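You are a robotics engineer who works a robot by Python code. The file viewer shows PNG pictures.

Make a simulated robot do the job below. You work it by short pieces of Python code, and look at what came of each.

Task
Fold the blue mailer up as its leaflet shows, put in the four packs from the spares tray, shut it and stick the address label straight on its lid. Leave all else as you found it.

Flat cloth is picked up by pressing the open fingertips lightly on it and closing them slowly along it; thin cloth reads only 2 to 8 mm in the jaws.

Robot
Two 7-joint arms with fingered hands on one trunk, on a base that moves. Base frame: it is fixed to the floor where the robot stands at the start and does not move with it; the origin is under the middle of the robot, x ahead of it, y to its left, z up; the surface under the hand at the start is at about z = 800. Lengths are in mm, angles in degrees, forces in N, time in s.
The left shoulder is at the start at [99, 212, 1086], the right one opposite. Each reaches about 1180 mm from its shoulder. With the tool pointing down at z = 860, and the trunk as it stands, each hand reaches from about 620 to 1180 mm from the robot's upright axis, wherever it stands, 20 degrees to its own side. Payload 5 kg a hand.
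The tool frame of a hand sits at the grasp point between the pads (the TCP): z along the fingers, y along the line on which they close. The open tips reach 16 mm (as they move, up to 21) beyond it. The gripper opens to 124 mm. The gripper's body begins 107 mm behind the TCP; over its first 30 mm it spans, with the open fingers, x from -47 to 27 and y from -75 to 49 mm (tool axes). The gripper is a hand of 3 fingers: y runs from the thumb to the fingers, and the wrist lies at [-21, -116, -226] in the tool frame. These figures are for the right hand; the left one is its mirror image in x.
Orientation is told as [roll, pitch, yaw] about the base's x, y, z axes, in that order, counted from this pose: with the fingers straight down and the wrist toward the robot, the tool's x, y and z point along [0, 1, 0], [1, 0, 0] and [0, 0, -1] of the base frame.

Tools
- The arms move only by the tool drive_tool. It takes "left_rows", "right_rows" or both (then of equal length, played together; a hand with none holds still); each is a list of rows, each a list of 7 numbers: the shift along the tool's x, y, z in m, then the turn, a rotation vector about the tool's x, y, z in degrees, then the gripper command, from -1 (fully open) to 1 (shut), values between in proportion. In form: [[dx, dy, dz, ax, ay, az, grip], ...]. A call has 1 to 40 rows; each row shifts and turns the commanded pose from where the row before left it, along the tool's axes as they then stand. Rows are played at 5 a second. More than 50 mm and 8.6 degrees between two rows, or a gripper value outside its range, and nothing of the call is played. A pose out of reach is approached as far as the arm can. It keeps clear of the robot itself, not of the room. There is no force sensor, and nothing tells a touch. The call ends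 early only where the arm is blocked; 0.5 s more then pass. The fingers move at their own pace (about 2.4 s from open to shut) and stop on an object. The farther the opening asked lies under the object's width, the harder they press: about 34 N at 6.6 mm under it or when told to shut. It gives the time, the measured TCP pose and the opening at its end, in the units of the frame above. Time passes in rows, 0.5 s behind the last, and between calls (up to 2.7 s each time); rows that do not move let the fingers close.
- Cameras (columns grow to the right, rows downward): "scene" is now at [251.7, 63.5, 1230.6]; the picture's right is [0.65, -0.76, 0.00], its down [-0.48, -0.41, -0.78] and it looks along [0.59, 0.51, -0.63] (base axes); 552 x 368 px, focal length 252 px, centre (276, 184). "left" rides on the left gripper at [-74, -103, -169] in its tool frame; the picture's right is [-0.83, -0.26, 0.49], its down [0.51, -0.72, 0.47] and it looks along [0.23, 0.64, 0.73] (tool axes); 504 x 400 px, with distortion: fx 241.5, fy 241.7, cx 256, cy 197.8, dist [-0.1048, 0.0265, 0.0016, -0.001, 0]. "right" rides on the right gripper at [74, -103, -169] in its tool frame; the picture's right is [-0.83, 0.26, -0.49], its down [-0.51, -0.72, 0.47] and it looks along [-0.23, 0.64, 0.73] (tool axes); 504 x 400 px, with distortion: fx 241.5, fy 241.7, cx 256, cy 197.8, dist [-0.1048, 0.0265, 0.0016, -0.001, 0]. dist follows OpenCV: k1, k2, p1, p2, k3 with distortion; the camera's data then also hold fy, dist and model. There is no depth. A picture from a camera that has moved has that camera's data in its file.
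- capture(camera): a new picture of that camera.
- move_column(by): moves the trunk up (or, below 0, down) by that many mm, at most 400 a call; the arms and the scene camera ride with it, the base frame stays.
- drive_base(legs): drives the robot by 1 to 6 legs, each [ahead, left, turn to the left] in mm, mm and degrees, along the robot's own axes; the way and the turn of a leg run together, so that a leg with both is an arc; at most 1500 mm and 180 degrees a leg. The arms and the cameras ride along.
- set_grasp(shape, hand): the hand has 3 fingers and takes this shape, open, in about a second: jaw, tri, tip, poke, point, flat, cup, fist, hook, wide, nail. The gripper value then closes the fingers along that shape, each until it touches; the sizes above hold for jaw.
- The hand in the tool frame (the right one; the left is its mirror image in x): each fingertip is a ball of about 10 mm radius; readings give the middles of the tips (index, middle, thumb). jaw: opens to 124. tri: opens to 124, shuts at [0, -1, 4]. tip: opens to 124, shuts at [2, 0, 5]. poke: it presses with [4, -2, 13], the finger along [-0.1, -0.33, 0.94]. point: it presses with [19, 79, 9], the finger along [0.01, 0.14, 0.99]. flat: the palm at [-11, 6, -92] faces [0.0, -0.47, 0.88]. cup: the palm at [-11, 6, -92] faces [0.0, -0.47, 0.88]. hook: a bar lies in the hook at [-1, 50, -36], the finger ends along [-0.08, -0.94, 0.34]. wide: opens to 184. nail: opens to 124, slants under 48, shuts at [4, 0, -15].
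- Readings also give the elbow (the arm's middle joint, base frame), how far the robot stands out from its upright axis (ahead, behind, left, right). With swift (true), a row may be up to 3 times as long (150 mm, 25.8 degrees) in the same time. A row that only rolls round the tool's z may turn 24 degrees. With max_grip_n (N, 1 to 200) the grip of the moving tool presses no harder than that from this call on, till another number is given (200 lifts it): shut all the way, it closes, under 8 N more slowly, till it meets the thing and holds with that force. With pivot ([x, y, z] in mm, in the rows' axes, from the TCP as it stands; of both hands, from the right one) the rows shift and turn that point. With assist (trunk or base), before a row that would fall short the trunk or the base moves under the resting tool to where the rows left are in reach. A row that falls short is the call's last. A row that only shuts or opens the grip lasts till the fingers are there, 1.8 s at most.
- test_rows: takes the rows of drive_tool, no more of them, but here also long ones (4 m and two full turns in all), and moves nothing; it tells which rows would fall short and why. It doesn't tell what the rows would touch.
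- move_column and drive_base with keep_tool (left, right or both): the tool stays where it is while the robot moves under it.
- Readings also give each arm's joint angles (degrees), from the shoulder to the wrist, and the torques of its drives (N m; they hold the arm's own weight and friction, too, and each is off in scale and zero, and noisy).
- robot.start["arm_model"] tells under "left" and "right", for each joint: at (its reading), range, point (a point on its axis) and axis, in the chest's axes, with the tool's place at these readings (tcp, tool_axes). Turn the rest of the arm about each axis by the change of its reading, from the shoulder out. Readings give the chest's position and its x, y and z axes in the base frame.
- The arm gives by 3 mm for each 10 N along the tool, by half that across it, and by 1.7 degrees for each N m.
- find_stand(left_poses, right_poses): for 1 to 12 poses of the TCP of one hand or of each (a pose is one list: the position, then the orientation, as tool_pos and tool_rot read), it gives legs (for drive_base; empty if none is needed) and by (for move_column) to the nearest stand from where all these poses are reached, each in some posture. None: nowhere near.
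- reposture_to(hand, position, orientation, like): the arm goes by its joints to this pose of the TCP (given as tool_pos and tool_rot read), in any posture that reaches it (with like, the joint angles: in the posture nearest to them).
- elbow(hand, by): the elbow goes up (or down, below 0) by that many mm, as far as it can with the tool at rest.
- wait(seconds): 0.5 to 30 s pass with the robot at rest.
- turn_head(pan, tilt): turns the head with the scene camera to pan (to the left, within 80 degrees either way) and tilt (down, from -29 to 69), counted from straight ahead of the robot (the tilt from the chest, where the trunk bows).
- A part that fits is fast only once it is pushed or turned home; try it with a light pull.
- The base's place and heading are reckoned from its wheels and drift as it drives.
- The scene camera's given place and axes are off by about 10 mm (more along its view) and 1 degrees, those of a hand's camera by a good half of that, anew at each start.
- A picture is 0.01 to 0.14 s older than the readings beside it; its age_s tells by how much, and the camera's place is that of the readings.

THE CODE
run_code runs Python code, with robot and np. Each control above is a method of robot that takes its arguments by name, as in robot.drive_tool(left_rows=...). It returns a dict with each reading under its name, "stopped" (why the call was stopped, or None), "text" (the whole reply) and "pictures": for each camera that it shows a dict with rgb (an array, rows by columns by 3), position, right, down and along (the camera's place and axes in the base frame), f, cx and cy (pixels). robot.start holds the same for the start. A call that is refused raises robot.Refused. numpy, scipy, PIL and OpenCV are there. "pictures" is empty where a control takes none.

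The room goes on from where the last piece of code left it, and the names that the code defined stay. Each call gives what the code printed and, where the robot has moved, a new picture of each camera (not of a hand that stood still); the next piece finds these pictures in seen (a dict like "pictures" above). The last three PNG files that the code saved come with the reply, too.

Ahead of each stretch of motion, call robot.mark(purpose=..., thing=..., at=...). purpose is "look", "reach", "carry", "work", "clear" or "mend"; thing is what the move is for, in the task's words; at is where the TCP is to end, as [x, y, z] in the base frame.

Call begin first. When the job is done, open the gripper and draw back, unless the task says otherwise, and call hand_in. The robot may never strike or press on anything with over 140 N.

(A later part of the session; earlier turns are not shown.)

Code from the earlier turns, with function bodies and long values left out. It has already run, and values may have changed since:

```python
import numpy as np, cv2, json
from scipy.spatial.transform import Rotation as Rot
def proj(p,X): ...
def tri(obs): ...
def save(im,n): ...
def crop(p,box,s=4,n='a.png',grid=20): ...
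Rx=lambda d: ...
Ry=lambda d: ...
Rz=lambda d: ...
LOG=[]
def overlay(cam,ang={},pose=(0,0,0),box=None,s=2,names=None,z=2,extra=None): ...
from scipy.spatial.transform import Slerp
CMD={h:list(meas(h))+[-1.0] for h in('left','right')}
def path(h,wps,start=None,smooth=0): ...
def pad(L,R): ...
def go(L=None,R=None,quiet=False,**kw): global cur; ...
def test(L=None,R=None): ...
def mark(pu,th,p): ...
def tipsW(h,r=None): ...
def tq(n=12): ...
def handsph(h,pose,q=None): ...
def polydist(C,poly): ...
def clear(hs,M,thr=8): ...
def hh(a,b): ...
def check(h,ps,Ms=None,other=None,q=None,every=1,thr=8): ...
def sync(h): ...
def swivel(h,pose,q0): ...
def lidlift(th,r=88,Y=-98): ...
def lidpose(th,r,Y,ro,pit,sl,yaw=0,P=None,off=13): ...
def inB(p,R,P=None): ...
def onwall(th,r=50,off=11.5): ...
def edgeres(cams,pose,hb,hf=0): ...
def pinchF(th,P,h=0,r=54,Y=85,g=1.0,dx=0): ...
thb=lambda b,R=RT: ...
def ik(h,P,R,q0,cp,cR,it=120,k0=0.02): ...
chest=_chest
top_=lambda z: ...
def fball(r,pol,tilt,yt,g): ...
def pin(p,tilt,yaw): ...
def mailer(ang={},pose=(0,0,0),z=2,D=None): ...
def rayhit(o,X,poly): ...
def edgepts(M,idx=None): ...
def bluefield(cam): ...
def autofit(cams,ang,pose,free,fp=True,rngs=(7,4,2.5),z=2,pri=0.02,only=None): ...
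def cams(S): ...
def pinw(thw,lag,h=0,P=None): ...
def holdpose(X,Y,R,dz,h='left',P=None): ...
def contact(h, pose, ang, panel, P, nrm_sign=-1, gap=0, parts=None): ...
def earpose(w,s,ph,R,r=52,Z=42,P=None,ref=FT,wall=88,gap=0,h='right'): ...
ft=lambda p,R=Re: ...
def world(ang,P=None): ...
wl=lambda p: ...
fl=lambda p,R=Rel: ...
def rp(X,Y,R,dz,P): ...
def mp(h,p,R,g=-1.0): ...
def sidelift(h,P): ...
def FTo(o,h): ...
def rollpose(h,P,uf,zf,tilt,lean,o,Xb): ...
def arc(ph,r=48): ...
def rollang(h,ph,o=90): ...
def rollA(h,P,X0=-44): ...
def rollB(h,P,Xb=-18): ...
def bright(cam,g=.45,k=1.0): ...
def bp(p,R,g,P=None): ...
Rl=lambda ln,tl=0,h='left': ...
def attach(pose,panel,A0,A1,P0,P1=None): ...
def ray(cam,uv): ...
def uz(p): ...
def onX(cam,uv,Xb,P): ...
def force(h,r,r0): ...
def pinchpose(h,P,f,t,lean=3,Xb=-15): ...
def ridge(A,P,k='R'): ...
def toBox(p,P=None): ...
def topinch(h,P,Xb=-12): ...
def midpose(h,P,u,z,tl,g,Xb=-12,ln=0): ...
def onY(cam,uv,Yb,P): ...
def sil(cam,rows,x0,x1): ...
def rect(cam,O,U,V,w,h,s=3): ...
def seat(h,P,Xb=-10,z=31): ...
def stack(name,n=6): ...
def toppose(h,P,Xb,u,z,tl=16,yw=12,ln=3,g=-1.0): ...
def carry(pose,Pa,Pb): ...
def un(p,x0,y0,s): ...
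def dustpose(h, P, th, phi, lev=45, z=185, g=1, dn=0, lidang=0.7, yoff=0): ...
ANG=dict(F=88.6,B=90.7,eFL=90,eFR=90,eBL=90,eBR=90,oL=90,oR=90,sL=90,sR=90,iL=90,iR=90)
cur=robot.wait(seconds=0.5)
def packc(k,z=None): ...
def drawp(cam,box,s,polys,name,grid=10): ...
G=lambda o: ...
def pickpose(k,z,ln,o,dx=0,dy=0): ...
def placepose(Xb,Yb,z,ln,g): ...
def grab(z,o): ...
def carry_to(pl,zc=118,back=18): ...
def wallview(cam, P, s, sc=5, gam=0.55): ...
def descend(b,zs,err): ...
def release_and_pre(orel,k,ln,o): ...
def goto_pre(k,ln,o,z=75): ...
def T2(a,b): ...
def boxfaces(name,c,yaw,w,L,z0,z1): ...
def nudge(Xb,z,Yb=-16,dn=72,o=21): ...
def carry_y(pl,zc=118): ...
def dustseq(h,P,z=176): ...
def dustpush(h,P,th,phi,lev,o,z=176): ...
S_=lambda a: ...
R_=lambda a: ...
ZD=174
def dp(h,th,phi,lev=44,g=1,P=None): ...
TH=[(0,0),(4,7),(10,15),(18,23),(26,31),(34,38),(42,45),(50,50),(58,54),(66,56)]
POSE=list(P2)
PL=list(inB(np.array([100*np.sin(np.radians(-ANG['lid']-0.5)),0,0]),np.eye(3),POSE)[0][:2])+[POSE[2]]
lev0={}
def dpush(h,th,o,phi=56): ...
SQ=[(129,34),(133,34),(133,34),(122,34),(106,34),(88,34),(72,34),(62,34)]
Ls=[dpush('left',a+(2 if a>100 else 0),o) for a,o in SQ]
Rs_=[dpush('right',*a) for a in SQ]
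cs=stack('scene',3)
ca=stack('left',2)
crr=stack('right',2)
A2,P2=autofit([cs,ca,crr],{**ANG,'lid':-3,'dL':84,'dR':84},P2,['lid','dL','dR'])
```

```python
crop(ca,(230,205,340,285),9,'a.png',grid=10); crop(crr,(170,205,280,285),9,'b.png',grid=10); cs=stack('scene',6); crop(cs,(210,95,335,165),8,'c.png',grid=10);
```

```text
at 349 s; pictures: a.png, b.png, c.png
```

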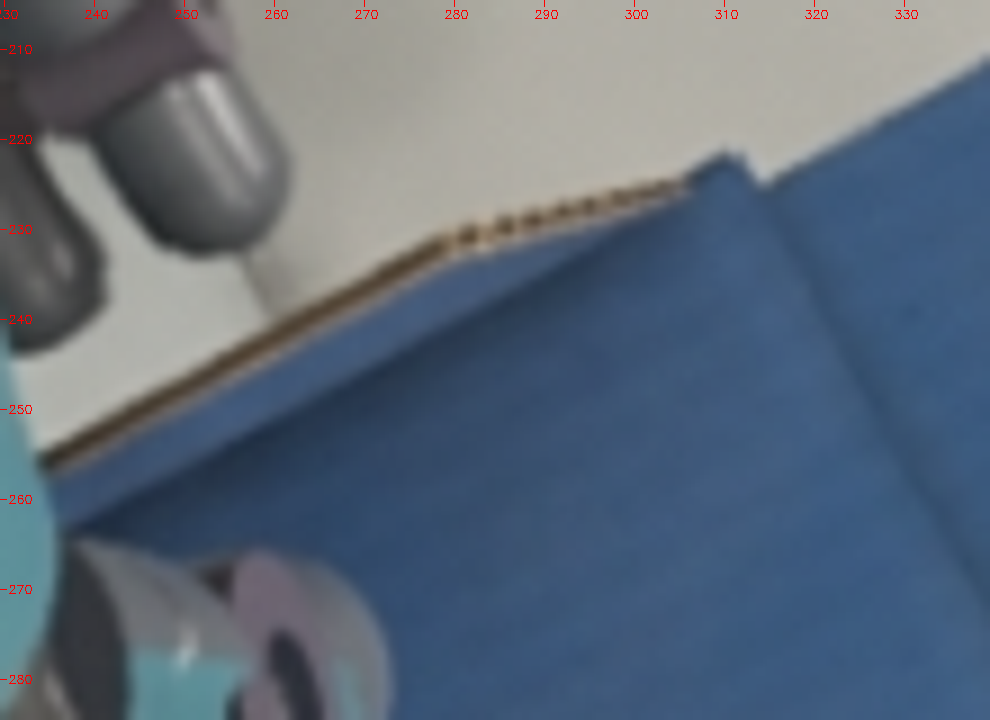

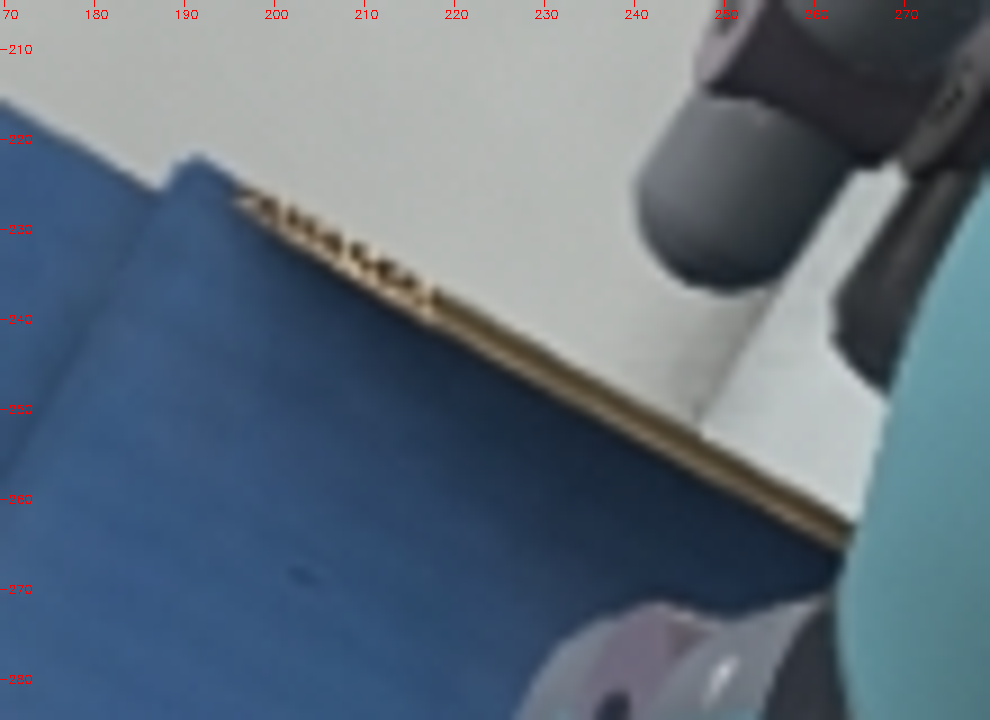

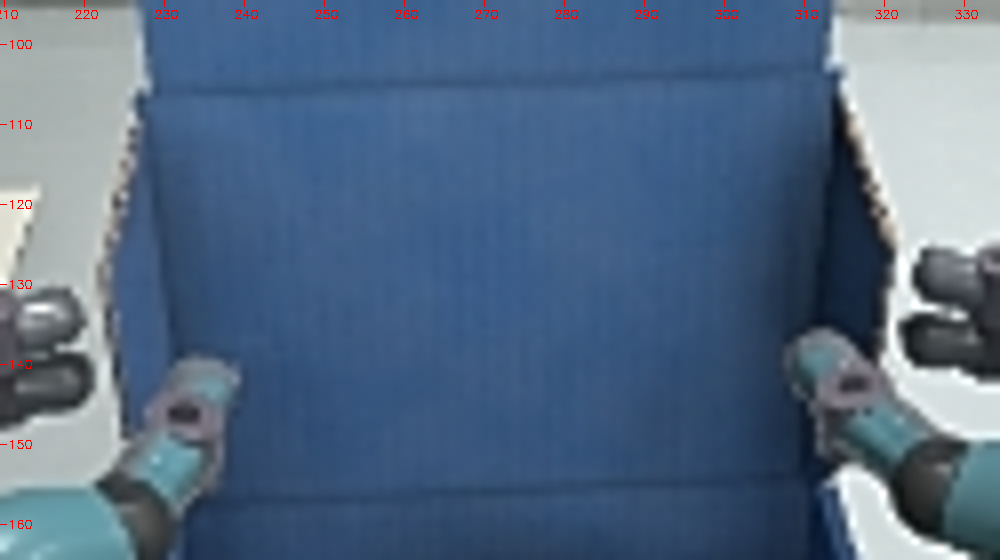

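```python
def flapang(cam,uvc,uvroot,n,s):
    out=[]
    for th in np.arange(70,100,.25):
        Mx=mailer({**A2,n:th},P2)[0][n]; out.append((th,proj(cam,Mx[5])-proj(cam,Mx[6])))
    d_=uvc-uvroot; e=proj(cam,Mx[0])-proj(cam,Mx[6]); nn=np.array([e[1],-e[0]])/np.linalg.norm(e)
    return min(out,key=lambda o:abs((o[1]-d_)@nn))[0]
print('L',flapang(ca,un((445,248),230,205,9),un((692,186),230,205,9),'dL',1),'R',flapang(crr,un((432,305),170,205,9),un((237,196),170,205,9),'dR',-1))
print(toBox(tri([(ca,un((445,248),230,205,9)),(cs,un((105,262),210,95,8))])[0],P2),toBox(tri([(crr,un((432,305),170,205,9)),(cs,un((893,245),210,95,8))])[0],P2))
print(toBox(tri([(ca,un((692,186),230,205,9)),(cs,un((138,110),210,95,8))])[0],P2),toBox(tri([(crr,un((237,196),170,205,9)),(cs,un((841,88),210,95,8))])[0],P2))
A3,P3=autofit([cs,ca,crr],A2,P2,['B','lid','T'])
```

```text
L 81.5 R 84.25
[ 47.08 121.32 202.04] [  34.92 -117.64  205.92]
[102.63 111.87 221.72] [ 101.38 -111.78  221.96]
n [245, 73, 67] med 0.42 [-39.34   6.89   5.42] {'B': 94.4, 'lid': -13.1, 'T': 0.4}
at 349 s; pictures: none, as the robot has not moved
```

```python
POSE=[-39.5,6.9,5.4]; ANG.update(lid=-8.6,dL=81.5,dR=84.3)
PL=list(inB(np.array([14.5,0,0]),np.eye(3),POSE)[0][:2])+[POSE[2]]
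lev0={'left':(48,83),'right':(48,83)}
SQ=[76,88,102,115,126,134,138,138,138,126,107,88,72]
Ls=[dpush('left',a+(2 if a>120 else 0),34) for a in SQ]; Rs_=[dpush('right',a,34) for a in SQ]
print(np.round(Ls[0][0]-CMD['left'][0],1),hh(handsph('left',Ls[7]),handsph('right',Rs_[7])))
mark('work','side flaps of the blue mailer lid',Ls[-1][0])
r=go(Ls,Rs_)
cs=stack('scene',4); ca=stack('left',2); crr=stack('right',2)
A2,P2=autofit([cs,ca,crr],{**ANG,'lid':-10,'dL':89,'dR':89},POSE,['lid','dL','dR'])
save(np.hstack([overlay(ca,A2,P2,(180,160,420,340),2),overlay(crr,A2,P2,(90,160,330,340),2)]),'a.png'); save(overlay(cs,A2,P2,(190,70,360,230),5),'b.png')
save(np.hstack([crop(ca,(230,205,340,285),5,None),crop(crr,(170,205,280,285),5,None)]),'c.png')
```

```text
[ 2.3 -7.5  0. ] hands thb/thb:68
t 352.2 stopped None
left W [-18.8 125.8 173.9] err [ 1.7 -1.3 -0.1] rot err [-0.1  0.   0. ] open 34.9 q [ 35.  15. -22. 125. -38. -50. 135.] elb [-609.  326.  -60.]
right W [   1.9 -107.   174.3] err [0.2 0.6 0.3] rot err [ 0.2 -0.1  0.2] open 31.8 q [ 72.  50. -68. 122. 147.  63.  -1.] elb [-449. -554.  160.]
n [233, 70, 68] med 0.51 [-21.86   9.18   4.38] {'lid': -9.8, 'dL': 89.9, 'dR': 90.3}
at 352 s; pictures: scene, right, left, a.png, b.png, c.png
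```

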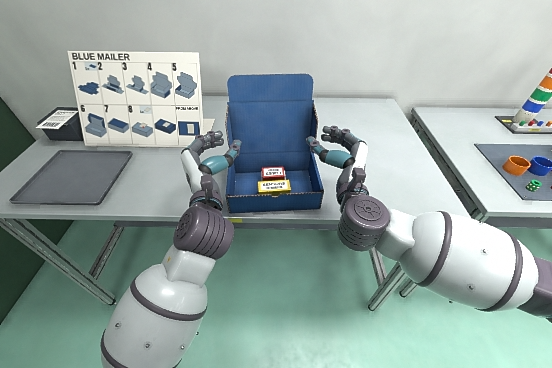

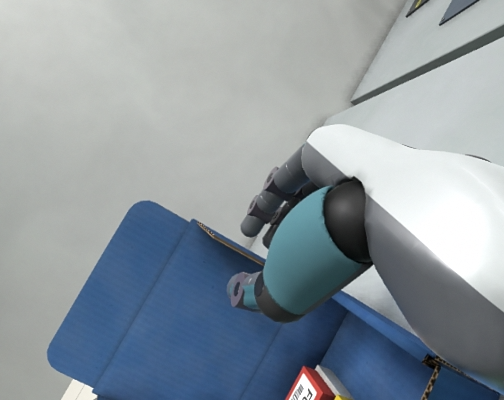

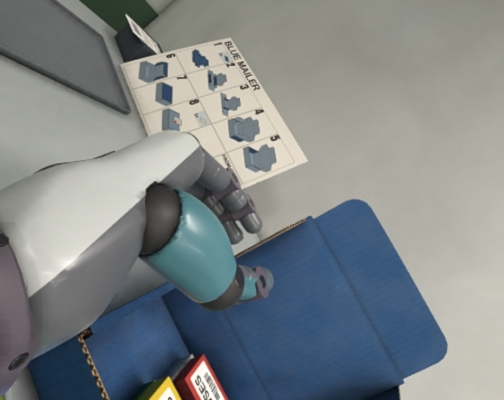

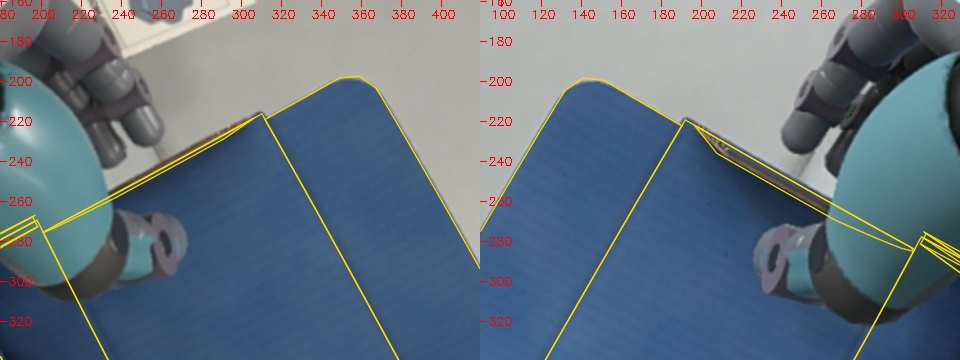

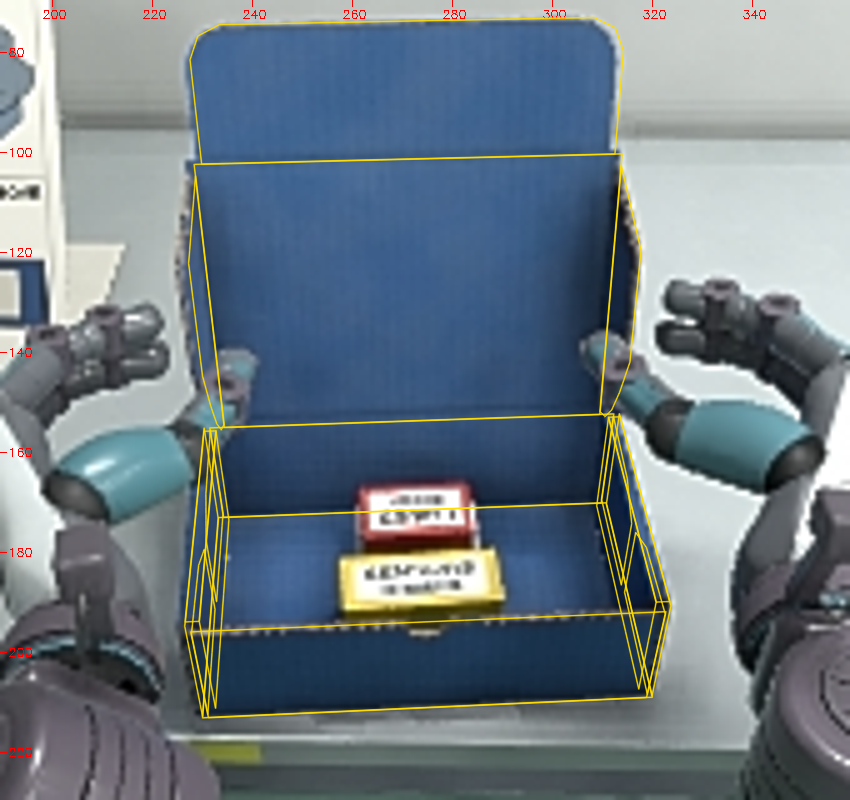

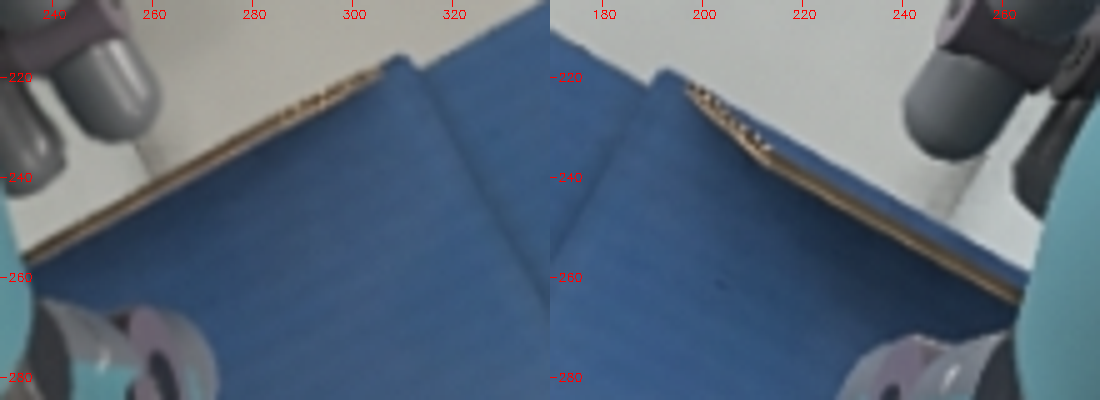

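```python
POSE=list(P2); ANG.update(lid=-9.8,dL=88.5,dR=89,T=0); M=world(ANG,POSE)
HG=np.array([78.7,74.6])
def lidf(al): 
    a=np.radians(al); return np.array([-np.sin(a),np.cos(a)]),np.array([np.cos(a),np.sin(a)])
def tuckpt(al,th,l,off):
    a,n=lidf(al); t,m=lidf(al+th); return HG+155.2*a+l*t+off*m
def Rphi(phi,h='right',dn=90):
    s=1 if h=='left' else -1; zt=np.array([0,-s,0.]); yt=np.array([1.,0,0]); return Ry(-phi)@Rx(s*dn)@np.c_[np.cross(yt,zt),yt,zt]
def tpinch(al,th,phi,l,Yb,g=1,h='right',P=None):
    c=tuckpt(al,th,l,0); R=Rphi(phi,h); return inB(np.array([c[0],Yb,c[1]])-R@np.array([0,0,4.5]),R,P or POSE)+[g]
def tpush(al,th,phi,l,Yb,o,h='right',P=None):
    c=tuckpt(al,th,l,11.3); R=Rphi(phi,h); return inB(np.array([c[0],Yb,c[1]])-R@np.array([0,o/2+10.5,5.2]),R,P or POSE)+[G(o)]
def stoppose(h,gap,P=None,Yb=103,z=47,phi=-35,dn=25,o=44):
    s=1 if h=='left' else -1; R=dustpose(h,[0,0,0],0,phi,dn=dn)[1]
    mid=np.array([-4*(-s),o/2+10.5,5.2])
    return inB(np.array([79.3+1.5+10+gap,s*Yb,z])-R@mid,R,P or POSE)+[G(o)]
print(Rphi(0).round(2),Rphi(60).round(2))
st=stoppose('left',0); print(toBox(st[0]),clear(handsph('left',st),M,15), [toBox(st[0]+st[1]@np.array(v)).round(1) for v in [(-8.5,32.5,5),(15.5,32.5,5),(0,-33,3)]])
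print(ik('left',st[0],st[1],cur['left_joint angles'],*chest()))
YT=72
KS=[(-9.3,0,8),(-7,25,32),(-2,50,50),(3,68,58)]
ps=[tpinch(a,t,f,50,YT) for a,t,f in KS]+[tpush(a,t,f,l,YT,30) for a,t,f,l in [(10,85,62,46),(30,88,66,43),(50,95,70,39),(62,106,72,36),(73,106,72,34)]]
Ms=[world({**ANG,'lid':a-.5,'T':t},POSE) for a,t in [k[:2] for k in KS]+[(10,85),(30,88),(50,95),(62,106),(73,106)]]
check('right',ps,Ms,other=handsph('left',st),thr=12);
```

```text
[[ 0.  1.  0.]
 [ 1.  0.  0.]
 [ 0.  0. -1.]] [[-0.    0.5   0.87]
 [ 1.    0.    0.  ]
 [ 0.    0.87 -0.5 ]]
[ 65.91 124.12  52.82] B/idx:-3 B/mid:3 lid/idx:7 eBL/idx:10 eBL/mid:7 eBL/thb:8 dL/idx:12 oL/idx:14 oL/mid:10 oL/thb:5 sL/idx:15 iL/idx:9 iL/mid:9 iL/thb:12 [array([87.9, 98.8, 58.4]), array([ 93.7, 107.1,  36.7]), array([ 37.3, 140.8,  51.6])]
(array([ 91.58,  44.81, -75.74,  69.68, -31.96,  54.52, 162.57]), np.float64(5.454080866910399e-13), np.float64(6.575329085164983e-14), np.float64(9.426068493140093))
0 [  80.  -20.  -12.   93.  164.  102. -172.]  0 T/idx:-2 T/mid:-2 T/thb:-2 | hands idx/palm1:174
1 [  69.   -8.  -27.  110.  164.   85. -160.]  0 T/idx:-2 T/mid:-2 T/thb:-2 | hands thb/idx:179
2 [  73.   14.  -50.  119.  158.   77. -129.]  6 T/idx:-1 T/mid:-1 T/thb:-1 | hands thb/idx:178
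3 [ 93.  27. -80. 121. 154.  85. -99.]  10 T/idx:-2 T/mid:-2 T/thb:-2 | hands thb/idx:172
4 [ 95.  28. -90. 123. 146.  90. -92.]  18 T/idx:-1 T/mid:-1 | hands thb/thb:143
5 [  97.   28. -101.  125.  138.   97.  -86.]  18 T/idx:-1 T/mid:-0 | hands thb/thb:137
6 [  97.   26. -111.  122.  130.  103.  -81.]  12 T/idx:-0 T/mid:-0 T/thb:9 | hands thb/thb:132
7 [  96.   24. -115.  118.  127.  105.  -77.]  10 F/thb:0 T/idx:0 T/mid:0 | hands idx/thb:123
8 [  95.   23. -118.  116.  126.  107.  -74.]  8 F/idx:-1 F/mid:-0 F/thb:6 T/idx:0 T/mid:0 | hands idx/thb:117
at 352 s; pictures: none, as the robot has not moved
```

```python
st=stoppose('right',2); print(toBox(st[0]),clear(handsph('right',st),M,15), [toBox(st[0]+st[1]@np.array(v)).round(1) for v in [(8.5,32.5,5),(-15.5,32.5,5),(0,-33,3)]])
YT=-70
def tucktest(YT,h='left'):
    ps=[tpinch(a,t,f,50,YT,h=h) for a,t,f in KS]+[tpush(a,t,f,l,YT,30,h=h) for a,t,f,l in [(10,85,60,46),(30,88,60,42),(50,95,60,38),(62,106,60,34),(72,106,60,32)]]
    return ps
ps=tucktest(YT)
p,R,g=CMD['left']; pre=[ps[0][0]-ps[0][1][:,2]*50,ps[0][1],G(34)]
Rs=Slerp([0,1],Rot.from_matrix([R,pre[1]]))
Lp=path('left',[(p-R[:,2]*30+[0,0,15],Rs(.1).as_matrix(),None,30,8),((-25,60,325),Rs(.65).as_matrix(),None,40,8),(pre[0],pre[1],pre[2],36,8)],smooth=1)
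q=check('left',Lp,M,every=3)
check('left',ps,Ms,other=handsph('right',st),q=q,thr=12);
test(Lp+path('left',[tuple(b) for b in ps],start=Lp[-1]))
```

```text
[  67.91 -124.12   52.82] B/idx:-1 B/mid:5 lid/idx:8 eBR/idx:11 eBR/mid:9 eBR/thb:8 dR/idx:12 oR/idx:14 oR/mid:12 oR/thb:5 iR/idx:10 iR/mid:11 iR/thb:12 [array([ 89.9, -98.8,  58.4]), array([  95.7, -107.1,   36.7]), array([  39.3, -140.8,   51.6])]
0 [ 57.  44. -51. 129. -34. -71. 160.]  12 
3 [ 78.  53. -63. 134. -10. -76. 145.]  10 
6 [ 83.  44. -50. 133.  14. -85. 109.]  11 
9 [  89.   28.  -41.  122.   24. -101.   77.]  14 
12 [  94.    9.  -38.  100.   16. -108.   50.]  7 
13 [  94.    1.  -34.   92.    9. -109.   38.]  6 
0 [  92.    5.  -39.   92.   12. -105.   42.]  10 T/idx:-2 T/mid:-2 T/thb:-2 | hands idx/palm1:175
1 [ 92.  17. -56. 109.   1. -95.  60.]  20 T/idx:-2 T/mid:-2 T/thb:-2 | hands thb/idx:181
2 [ 92.  23. -71. 117. -18. -92.  72.]  23 T/idx:-1 T/mid:-1 T/thb:-1 | hands thb/idx:179
3 [ 93.  24. -79. 119. -28. -93.  79.]  22 T/idx:-2 T/mid:-2 T/thb:-2 | hands thb/idx:173
4 [ 93.  25. -86. 121. -33. -98.  83.]  17 T/idx:-1 T/mid:-0 | hands thb/thb:146
5 [  93.   24.  -93.  124.  -36. -104.   86.]  11 T/idx:-1 T/mid:-0 T/thb:12 | hands thb/thb:144
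6 [  92.   23. -100.  123.  -40. -107.   90.]  8 T/idx:-0 T/mid:-0 T/thb:11 | hands idx/thb:139
7 [  92.   23. -104.  121.  -41. -108.   94.]  7 F/thb:9 T/idx:0 T/mid:0 | hands idx/thb:126
8 [  91.   22. -107.  119.  -41. -109.   97.]  6 F/idx:4 F/mid:5 lid/idx:12 lid/mid:9 T/idx:0 T/mid:-0 | hands idx/thb:121
33 rows: left hand would fall short: row 28, 29, 30, 31, 32, 33 (row 28: the arm would meet the other arm; short by 24.0 mm and 0.0 degrees; another posture of the arm reaches the last pose; with assist the robot looks for a place from which the rows are in reach)
left fingertips at the last pose, as now bent (base frame): [[560.0, 13.0, 893.0], [551.0, 34.0, 894.0], [530.0, 8.0, 847.0]]
at 352 s; pictures: scene
```

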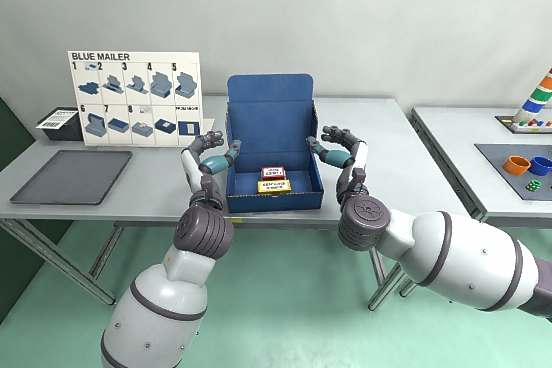

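```python
p,R,g=CMD['right']; Rs=Slerp([0,1],Rot.from_matrix([R,st[1]]))
pb=lambda v: inB(np.array(v,float),np.eye(3),POSE)[0]
Rp=path('right',[(pb((18,-150,168)),Rs(.15).as_matrix(),None,30,8),(pb((62,-190,105)),Rs(.75).as_matrix(),st[2],36,8),(pb((80,-146,62)),st[1],None,30,8),(st[0]+Rz(POSE[2])@np.array([7,0,0]),None,None,15)],smooth=1)
n,d=pad(Lp,Rp); print(len(Lp),len(Rp))
print([(i,w) for i,w in enumerate([clear(handsph('right',b),M,10) for b in Rp]) if w])
print([(i,w) for i,w in enumerate([clear(handsph('left',b),M,14) for b in Lp]) if w])
print(min(float(hh(handsph('left',a),handsph('right',b)).split(':')[1]) for a,b in zip(d['left'],d['right'])))
check('right',Rp,every=4)
full=d['left']+path('left',[tuple(b) for b in ps],start=Lp[-1]); print(len(full))
test(full,d['right'])
```

```text
14 14
[(11, 'B/idx:10 eBR/idx:10 oR/idx:10'), (12, 'B/idx:8'), (13, 'B/idx:6 eBR/thb:8 oR/thb:5')]
[]
190.0
0 [ 81.  56. -77. 121. 147.  55.   5.]  17 
4 [ 71.  59. -59. 105. 134.   2.  11.]  30 
8 [ 83.  50. -61.  77. 146. -45. -11.]  18 
12 [ 92.  34. -69.  53. 141. -71. -19.]  23 
13 [ 92.  34. -70.  54. 142. -69. -19.]  22 
33
33 rows: every row is in reach
left fingertips at the last pose, as now bent (base frame): [[560.0, 13.0, 893.0], [551.0, 34.0, 894.0], [530.0, 8.0, 847.0]]
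right fingertips at the last pose, as now bent (base frame): [[727.0, 61.0, 859.0], [736.0, 55.0, 836.0], [703.0, 12.0, 851.0]]
at 352 s; pictures: scene
```

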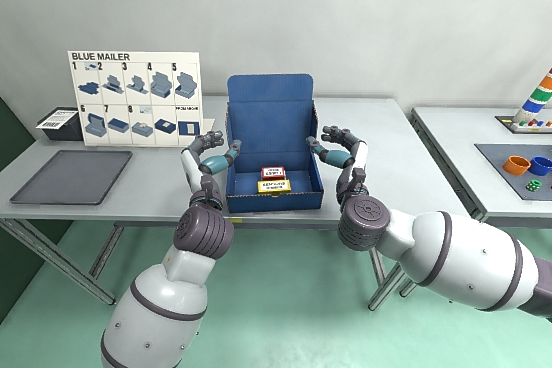

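```python
mark('reach','tuck flap of the blue mailer lid',Lp[-1][0])
r=go(Lp,Rp)
cs=stack('scene',4); ca=stack('left',2); crr=stack('right',2)
A2,P2=autofit([cs,ca,crr],ANG,POSE,['B','F','lid','T'])
save(np.hstack([overlay(ca,A2,P2,s=1),overlay(crr,A2,P2,s=1)]),'a.png'); save(overlay(cs,A2,P2,(190,50,380,230),5),'b.png')
print([toBox(t,P2).round(1) for t in tipsW('left')],[toBox(t,P2).round(1) for t in tipsW('right')])
```

```text
t 356.2 stopped None
left W [ 88.9 -53.8 330.6] err [ 1.4 -1.1 -0.5] rot err [-0.3 -0.1  0.2] open 34.9 q [ 105.   13.  -51.   92.   29. -103.   55.] elb [-225.  289.  298.]
right W [  64.1 -106.9   52.5] err [ 1.8  2.  -0.3] rot err [-0.1  0.1 -0.1] open 44.0 q [ 86.  30. -53.  54. 127. -74. -14.] elb [-321. -429.  179.]
n [299, 108, 159] med 0.45 [-20.07   9.79   4.55] {'B': 85.5, 'F': 86.8, 'lid': -2.3, 'T': 0.9}
[array([130.3, -79.7, 329.3]), array([130.9, -57.4, 329.3]), array([ 76.4, -72.2, 323.8])] [array([ 96.2, -97.1,  58.3]), array([ 101.3, -108.1,   36.4]), array([  46.1, -140.1,   51.1])]
at 356 s; pictures: scene, right, left, a.png, b.png
```

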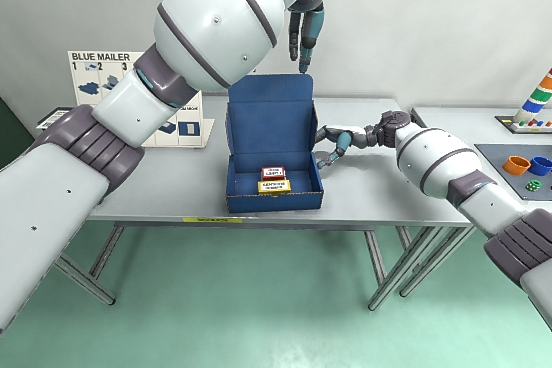

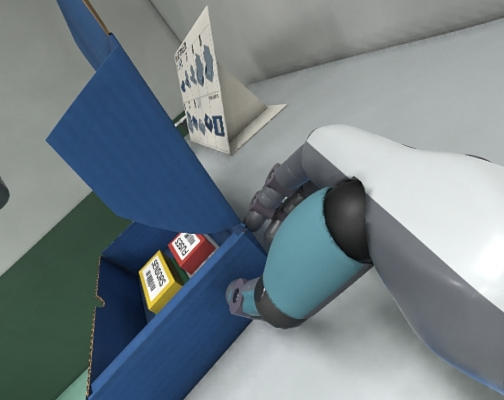

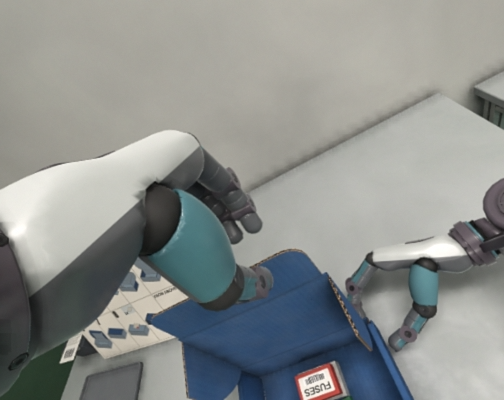

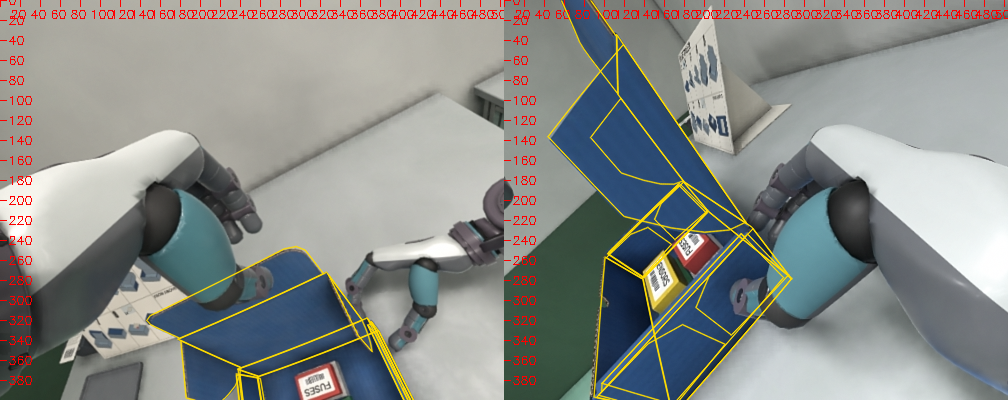

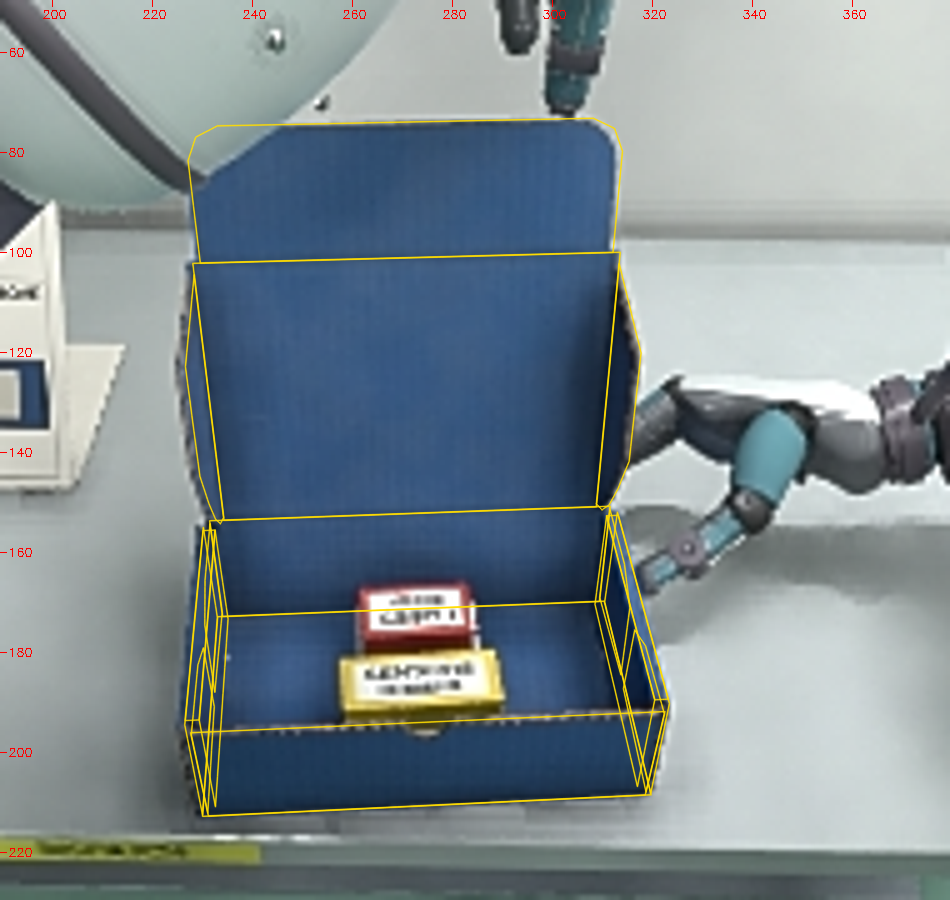

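```python
POSE=list(P2); ANG.update(B=A2['B'],F=A2['F'],lid=A2['lid'])
def sethinge(B):
    global HG
    HG=np.array([79.3+72.6*np.cos(np.radians(B)),2+72.6*np.sin(np.radians(B))])
sethinge(ANG['B']); a0=ANG['B']-90+ANG['lid']; print(HG,a0)
YT=-68
tp=lambda a,t,f,g=1: tpinch(a,t,f,50,YT,g,h='left')
b=tp(a0,0,6)
Lp=[[b[0]-b[1][:,2]*34,b[1],G(26)],[b[0]-b[1][:,2]*16,b[1],G(18)],[b[0]-b[1][:,2]*3,b[1],G(10)],[b[0],b[1],G(6)],[b[0],b[1],1]]
mark('reach','tuck flap of the blue mailer lid',b[0])
r=go(Lp); print([toBox(t).round(1) for t in tipsW('left')])
KF=[(a0+.3,4,13),(a0+.8,10,20),(a0+1.5,18,27),(a0+2.5,26,34),(a0+3.5,34,41),(a0+4.5,42,47),(a0+5.5,50,52),(a0+6.5,58,56),(a0+7.5,66,59)]
Lp=[tp(*k) for k in KF]
if cur['left_opening']<8:
    mark('work','tuck flap of the blue mailer lid',Lp[-1][0])
    r=go(Lp); print([toBox(t).round(1) for t in tipsW('left')])
    cs=stack('scene',3); ca=stack('left',2); crr=stack('right',2)
    A2,P2=autofit([cs,ca,crr],{**ANG,'lid':ANG['lid']+7,'T':66},POSE,['B','lid','T'])
    save(np.hstack([overlay(ca,A2,P2,s=1),overlay(crr,A2,P2,s=1)]),'a.png'); save(overlay(cs,A2,P2,(190,50,380,230),5),'b.png')
```

```text
[84.96 74.38] -6.755950766614907
t 359.2 stopped None
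left W [ 94.3 -49.8 282.8] err [ 0.6 -0.4  0.2] rot err [-0.2 -0.1 -0.1] open 0.8 q [ 101.   13.  -52.   91.   28. -101.   54.] elb [-232.  295.  273.]
right W [  64.4 -106.9   52.1] err [ 2.1  1.9 -0.7] rot err [ 0.   0.1 -0.1] open 44.0 q [ 86.  30. -53.  54. 127. -74. -14.] elb [-321. -429.  179.]
[array([116.4, -77.4, 279.1]), array([116.4, -52.7, 278.5]), array([ 99.6, -69. , 278.8])]
t 361.5 stopped None
left W [ 16.7 -59.1 259.9] err [-1.7 -3.7  8.3] rot err [-0.5 -0.4 -0.5] open 1.5 q [ 90.  24. -75. 118. -30. -90.  77.] elb [-292.  375.  184.]
right W [  63.8 -107.1   52.8] err [ 1.5  1.7 -0. ] rot err [ 0.   0.1 -0.1] open 43.9 q [ 86.  31. -54.  54. 128. -74. -15.] elb [-320. -430.  186.]
[array([ 39.6, -76.7, 265.4]), array([ 40.2, -54.5, 264.7]), array([ 30.2, -70.8, 251.5])]
n [75, 48, 118] med 0.49 [-18.49  11.59   4.94] {'B': 87.1, 'lid': 1.7, 'T': 63.8}
at 362 s; pictures: scene, left, a.png, b.png
```

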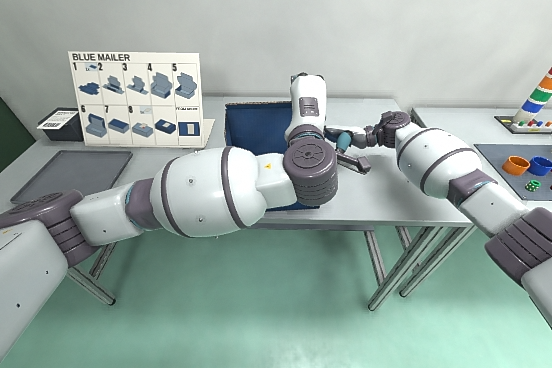

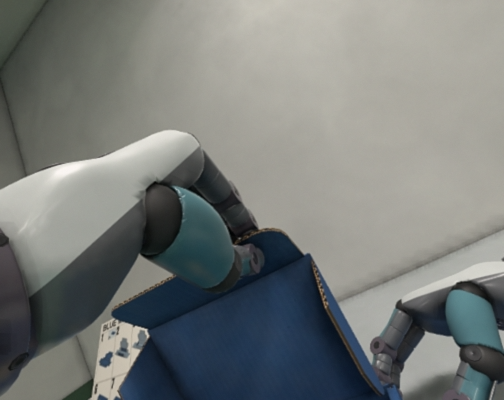

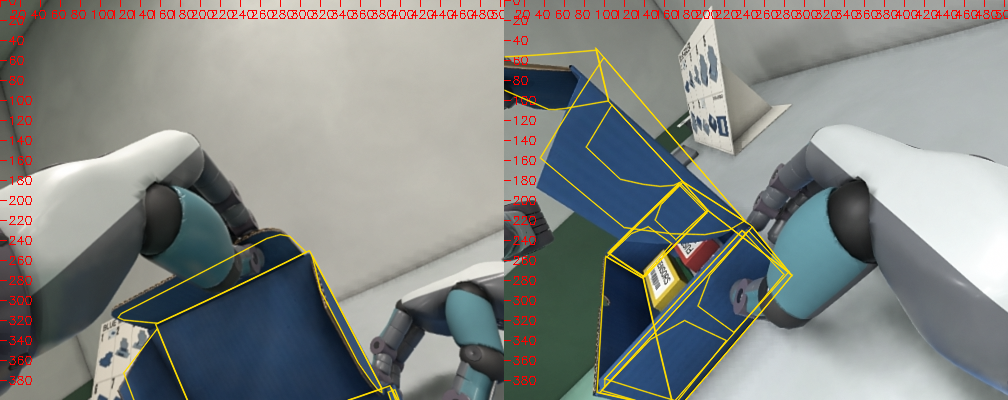

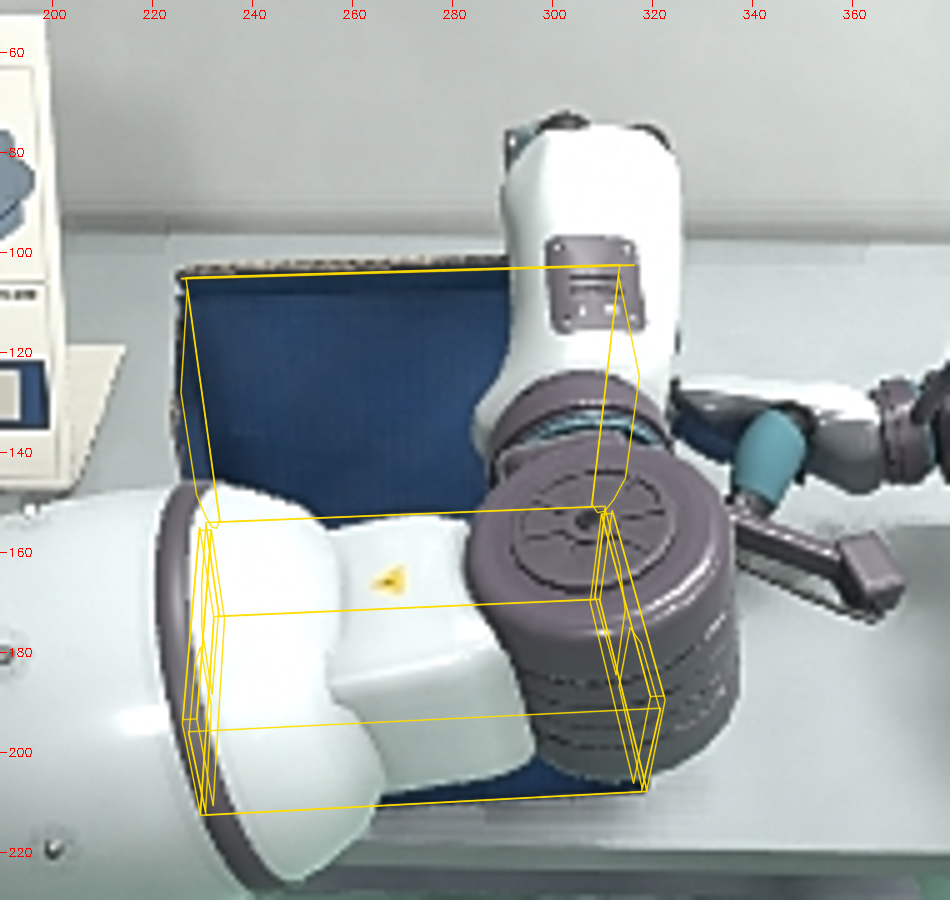

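```python
A2,P2=autofit([cs,ca,crr],{**ANG,'B':87,'lid':10,'T':42},POSE,['B','lid','T'],rngs=(12,7,4,2.5))
save(overlay(crr,A2,P2,(0,0,320,400),3),'a.png'); save(overlay(ca,A2,P2,(80,180,440,400),3),'b.png')
print(force('left',cur,LOG[-2]))
```

```text
n [59, 71, 162] med 0.62 [-18.37  11.74   4.37] {'B': 85.9, 'lid': 9.1, 'T': 50.1}
[10.21 -6.66 21.37]
at 362 s; pictures: a.png, b.png
```

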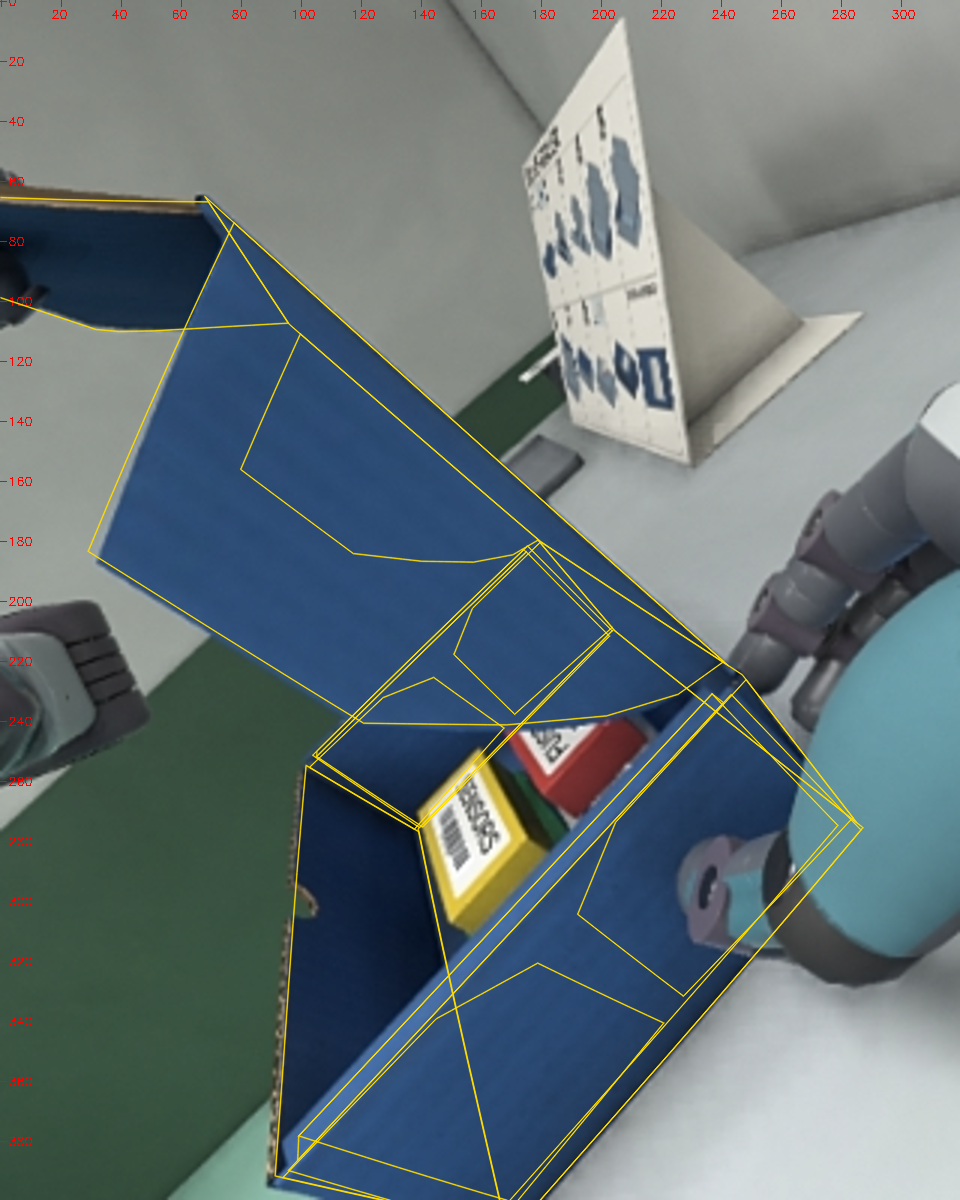

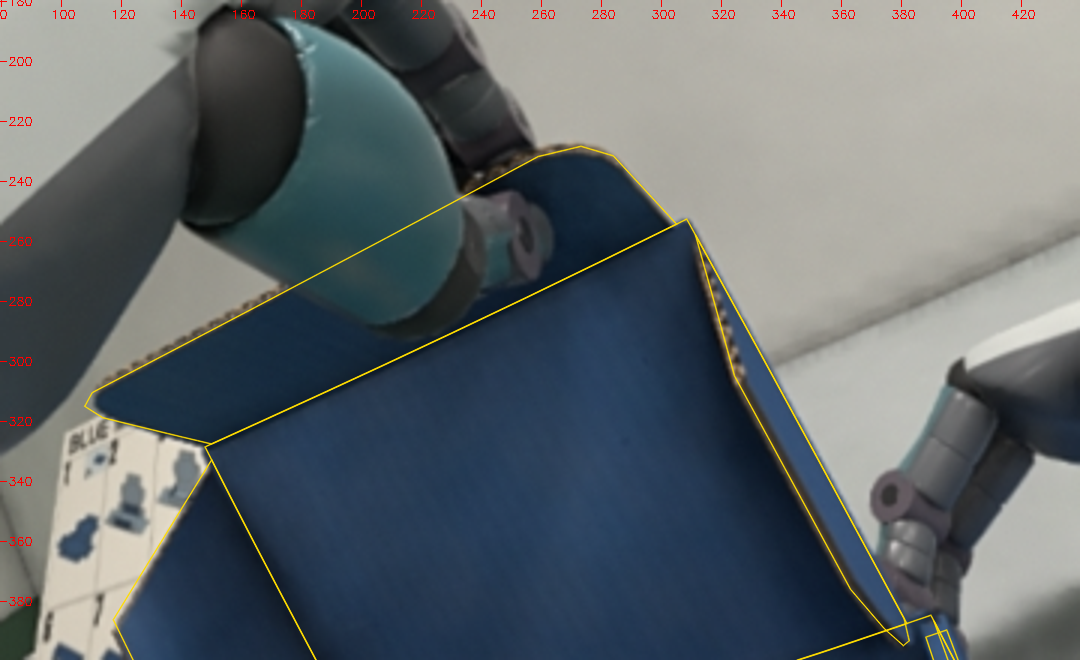

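```python
KF=[(a0+9.5,72,64),(a0+11.5,78,68),(a0+14,83,71),(a0+16.5,86,73)]
Lp=[tp(*k) for k in KF]
test(Lp)
mark('work','tuck flap of the blue mailer lid',Lp[-1][0])
r=go(Lp); print([toBox(t).round(1) for t in tipsW('left')])
def lidfit(al,th,B=86.5,pose=None,fp=True,show=True):
    global cs,ca,crr
    cs=stack('scene',3); ca=stack('left',2); crr=stack('right',3)
    A,P=autofit([cs,ca,crr],{**ANG,'B':B,'lid':al+90-B,'T':th},pose or POSE,['B','lid','T'],fp=fp,rngs=(12,7,4,2.5))
    print('alpha',round(A['B']-90+A['lid'],1))
    if show: save(overlay(crr,A,P,(0,0,320,400),3),'a.png'); save(overlay(ca,A,P,(80,140,504,400),2),'b.png')
    return A,P
A2,P2=lidfit(12,76)
```

```text
4 rows: every row is in reach
left fingertips at the last pose, as now bent (base frame): [[645.0, 56.0, 1032.0], [636.0, 76.0, 1032.0], [636.0, 59.0, 1016.0]]
t 362.9 stopped None
left W [-12.7 -59.2 229.8] err [-2.7 -1.5  6.1] rot err [-0.3 -0.6 -0.5] open 0.9 q [ 87.  25. -83. 116. -51. -90.  84.] elb [-309.  384.  156.]
right W [  64.3 -107.2   52.6] err [ 1.9  1.7 -0.2] rot err [-0.1  0.1 -0.1] open 44.8 q [ 86.  31. -54.  54. 128. -74. -15.] elb [-322. -431.  181.]
[array([  8. , -74.4, 235.8]), array([  8. , -52.5, 238. ]), array([  0.6, -68.7, 220.3])]
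n [130, 70, 253] med 0.25 [-18.58  13.2    4.52] {'B': 85.8, 'lid': 16.2, 'T': 77.5}
alpha 12.0
at 363 s; pictures: scene, left, a.png, b.png
```

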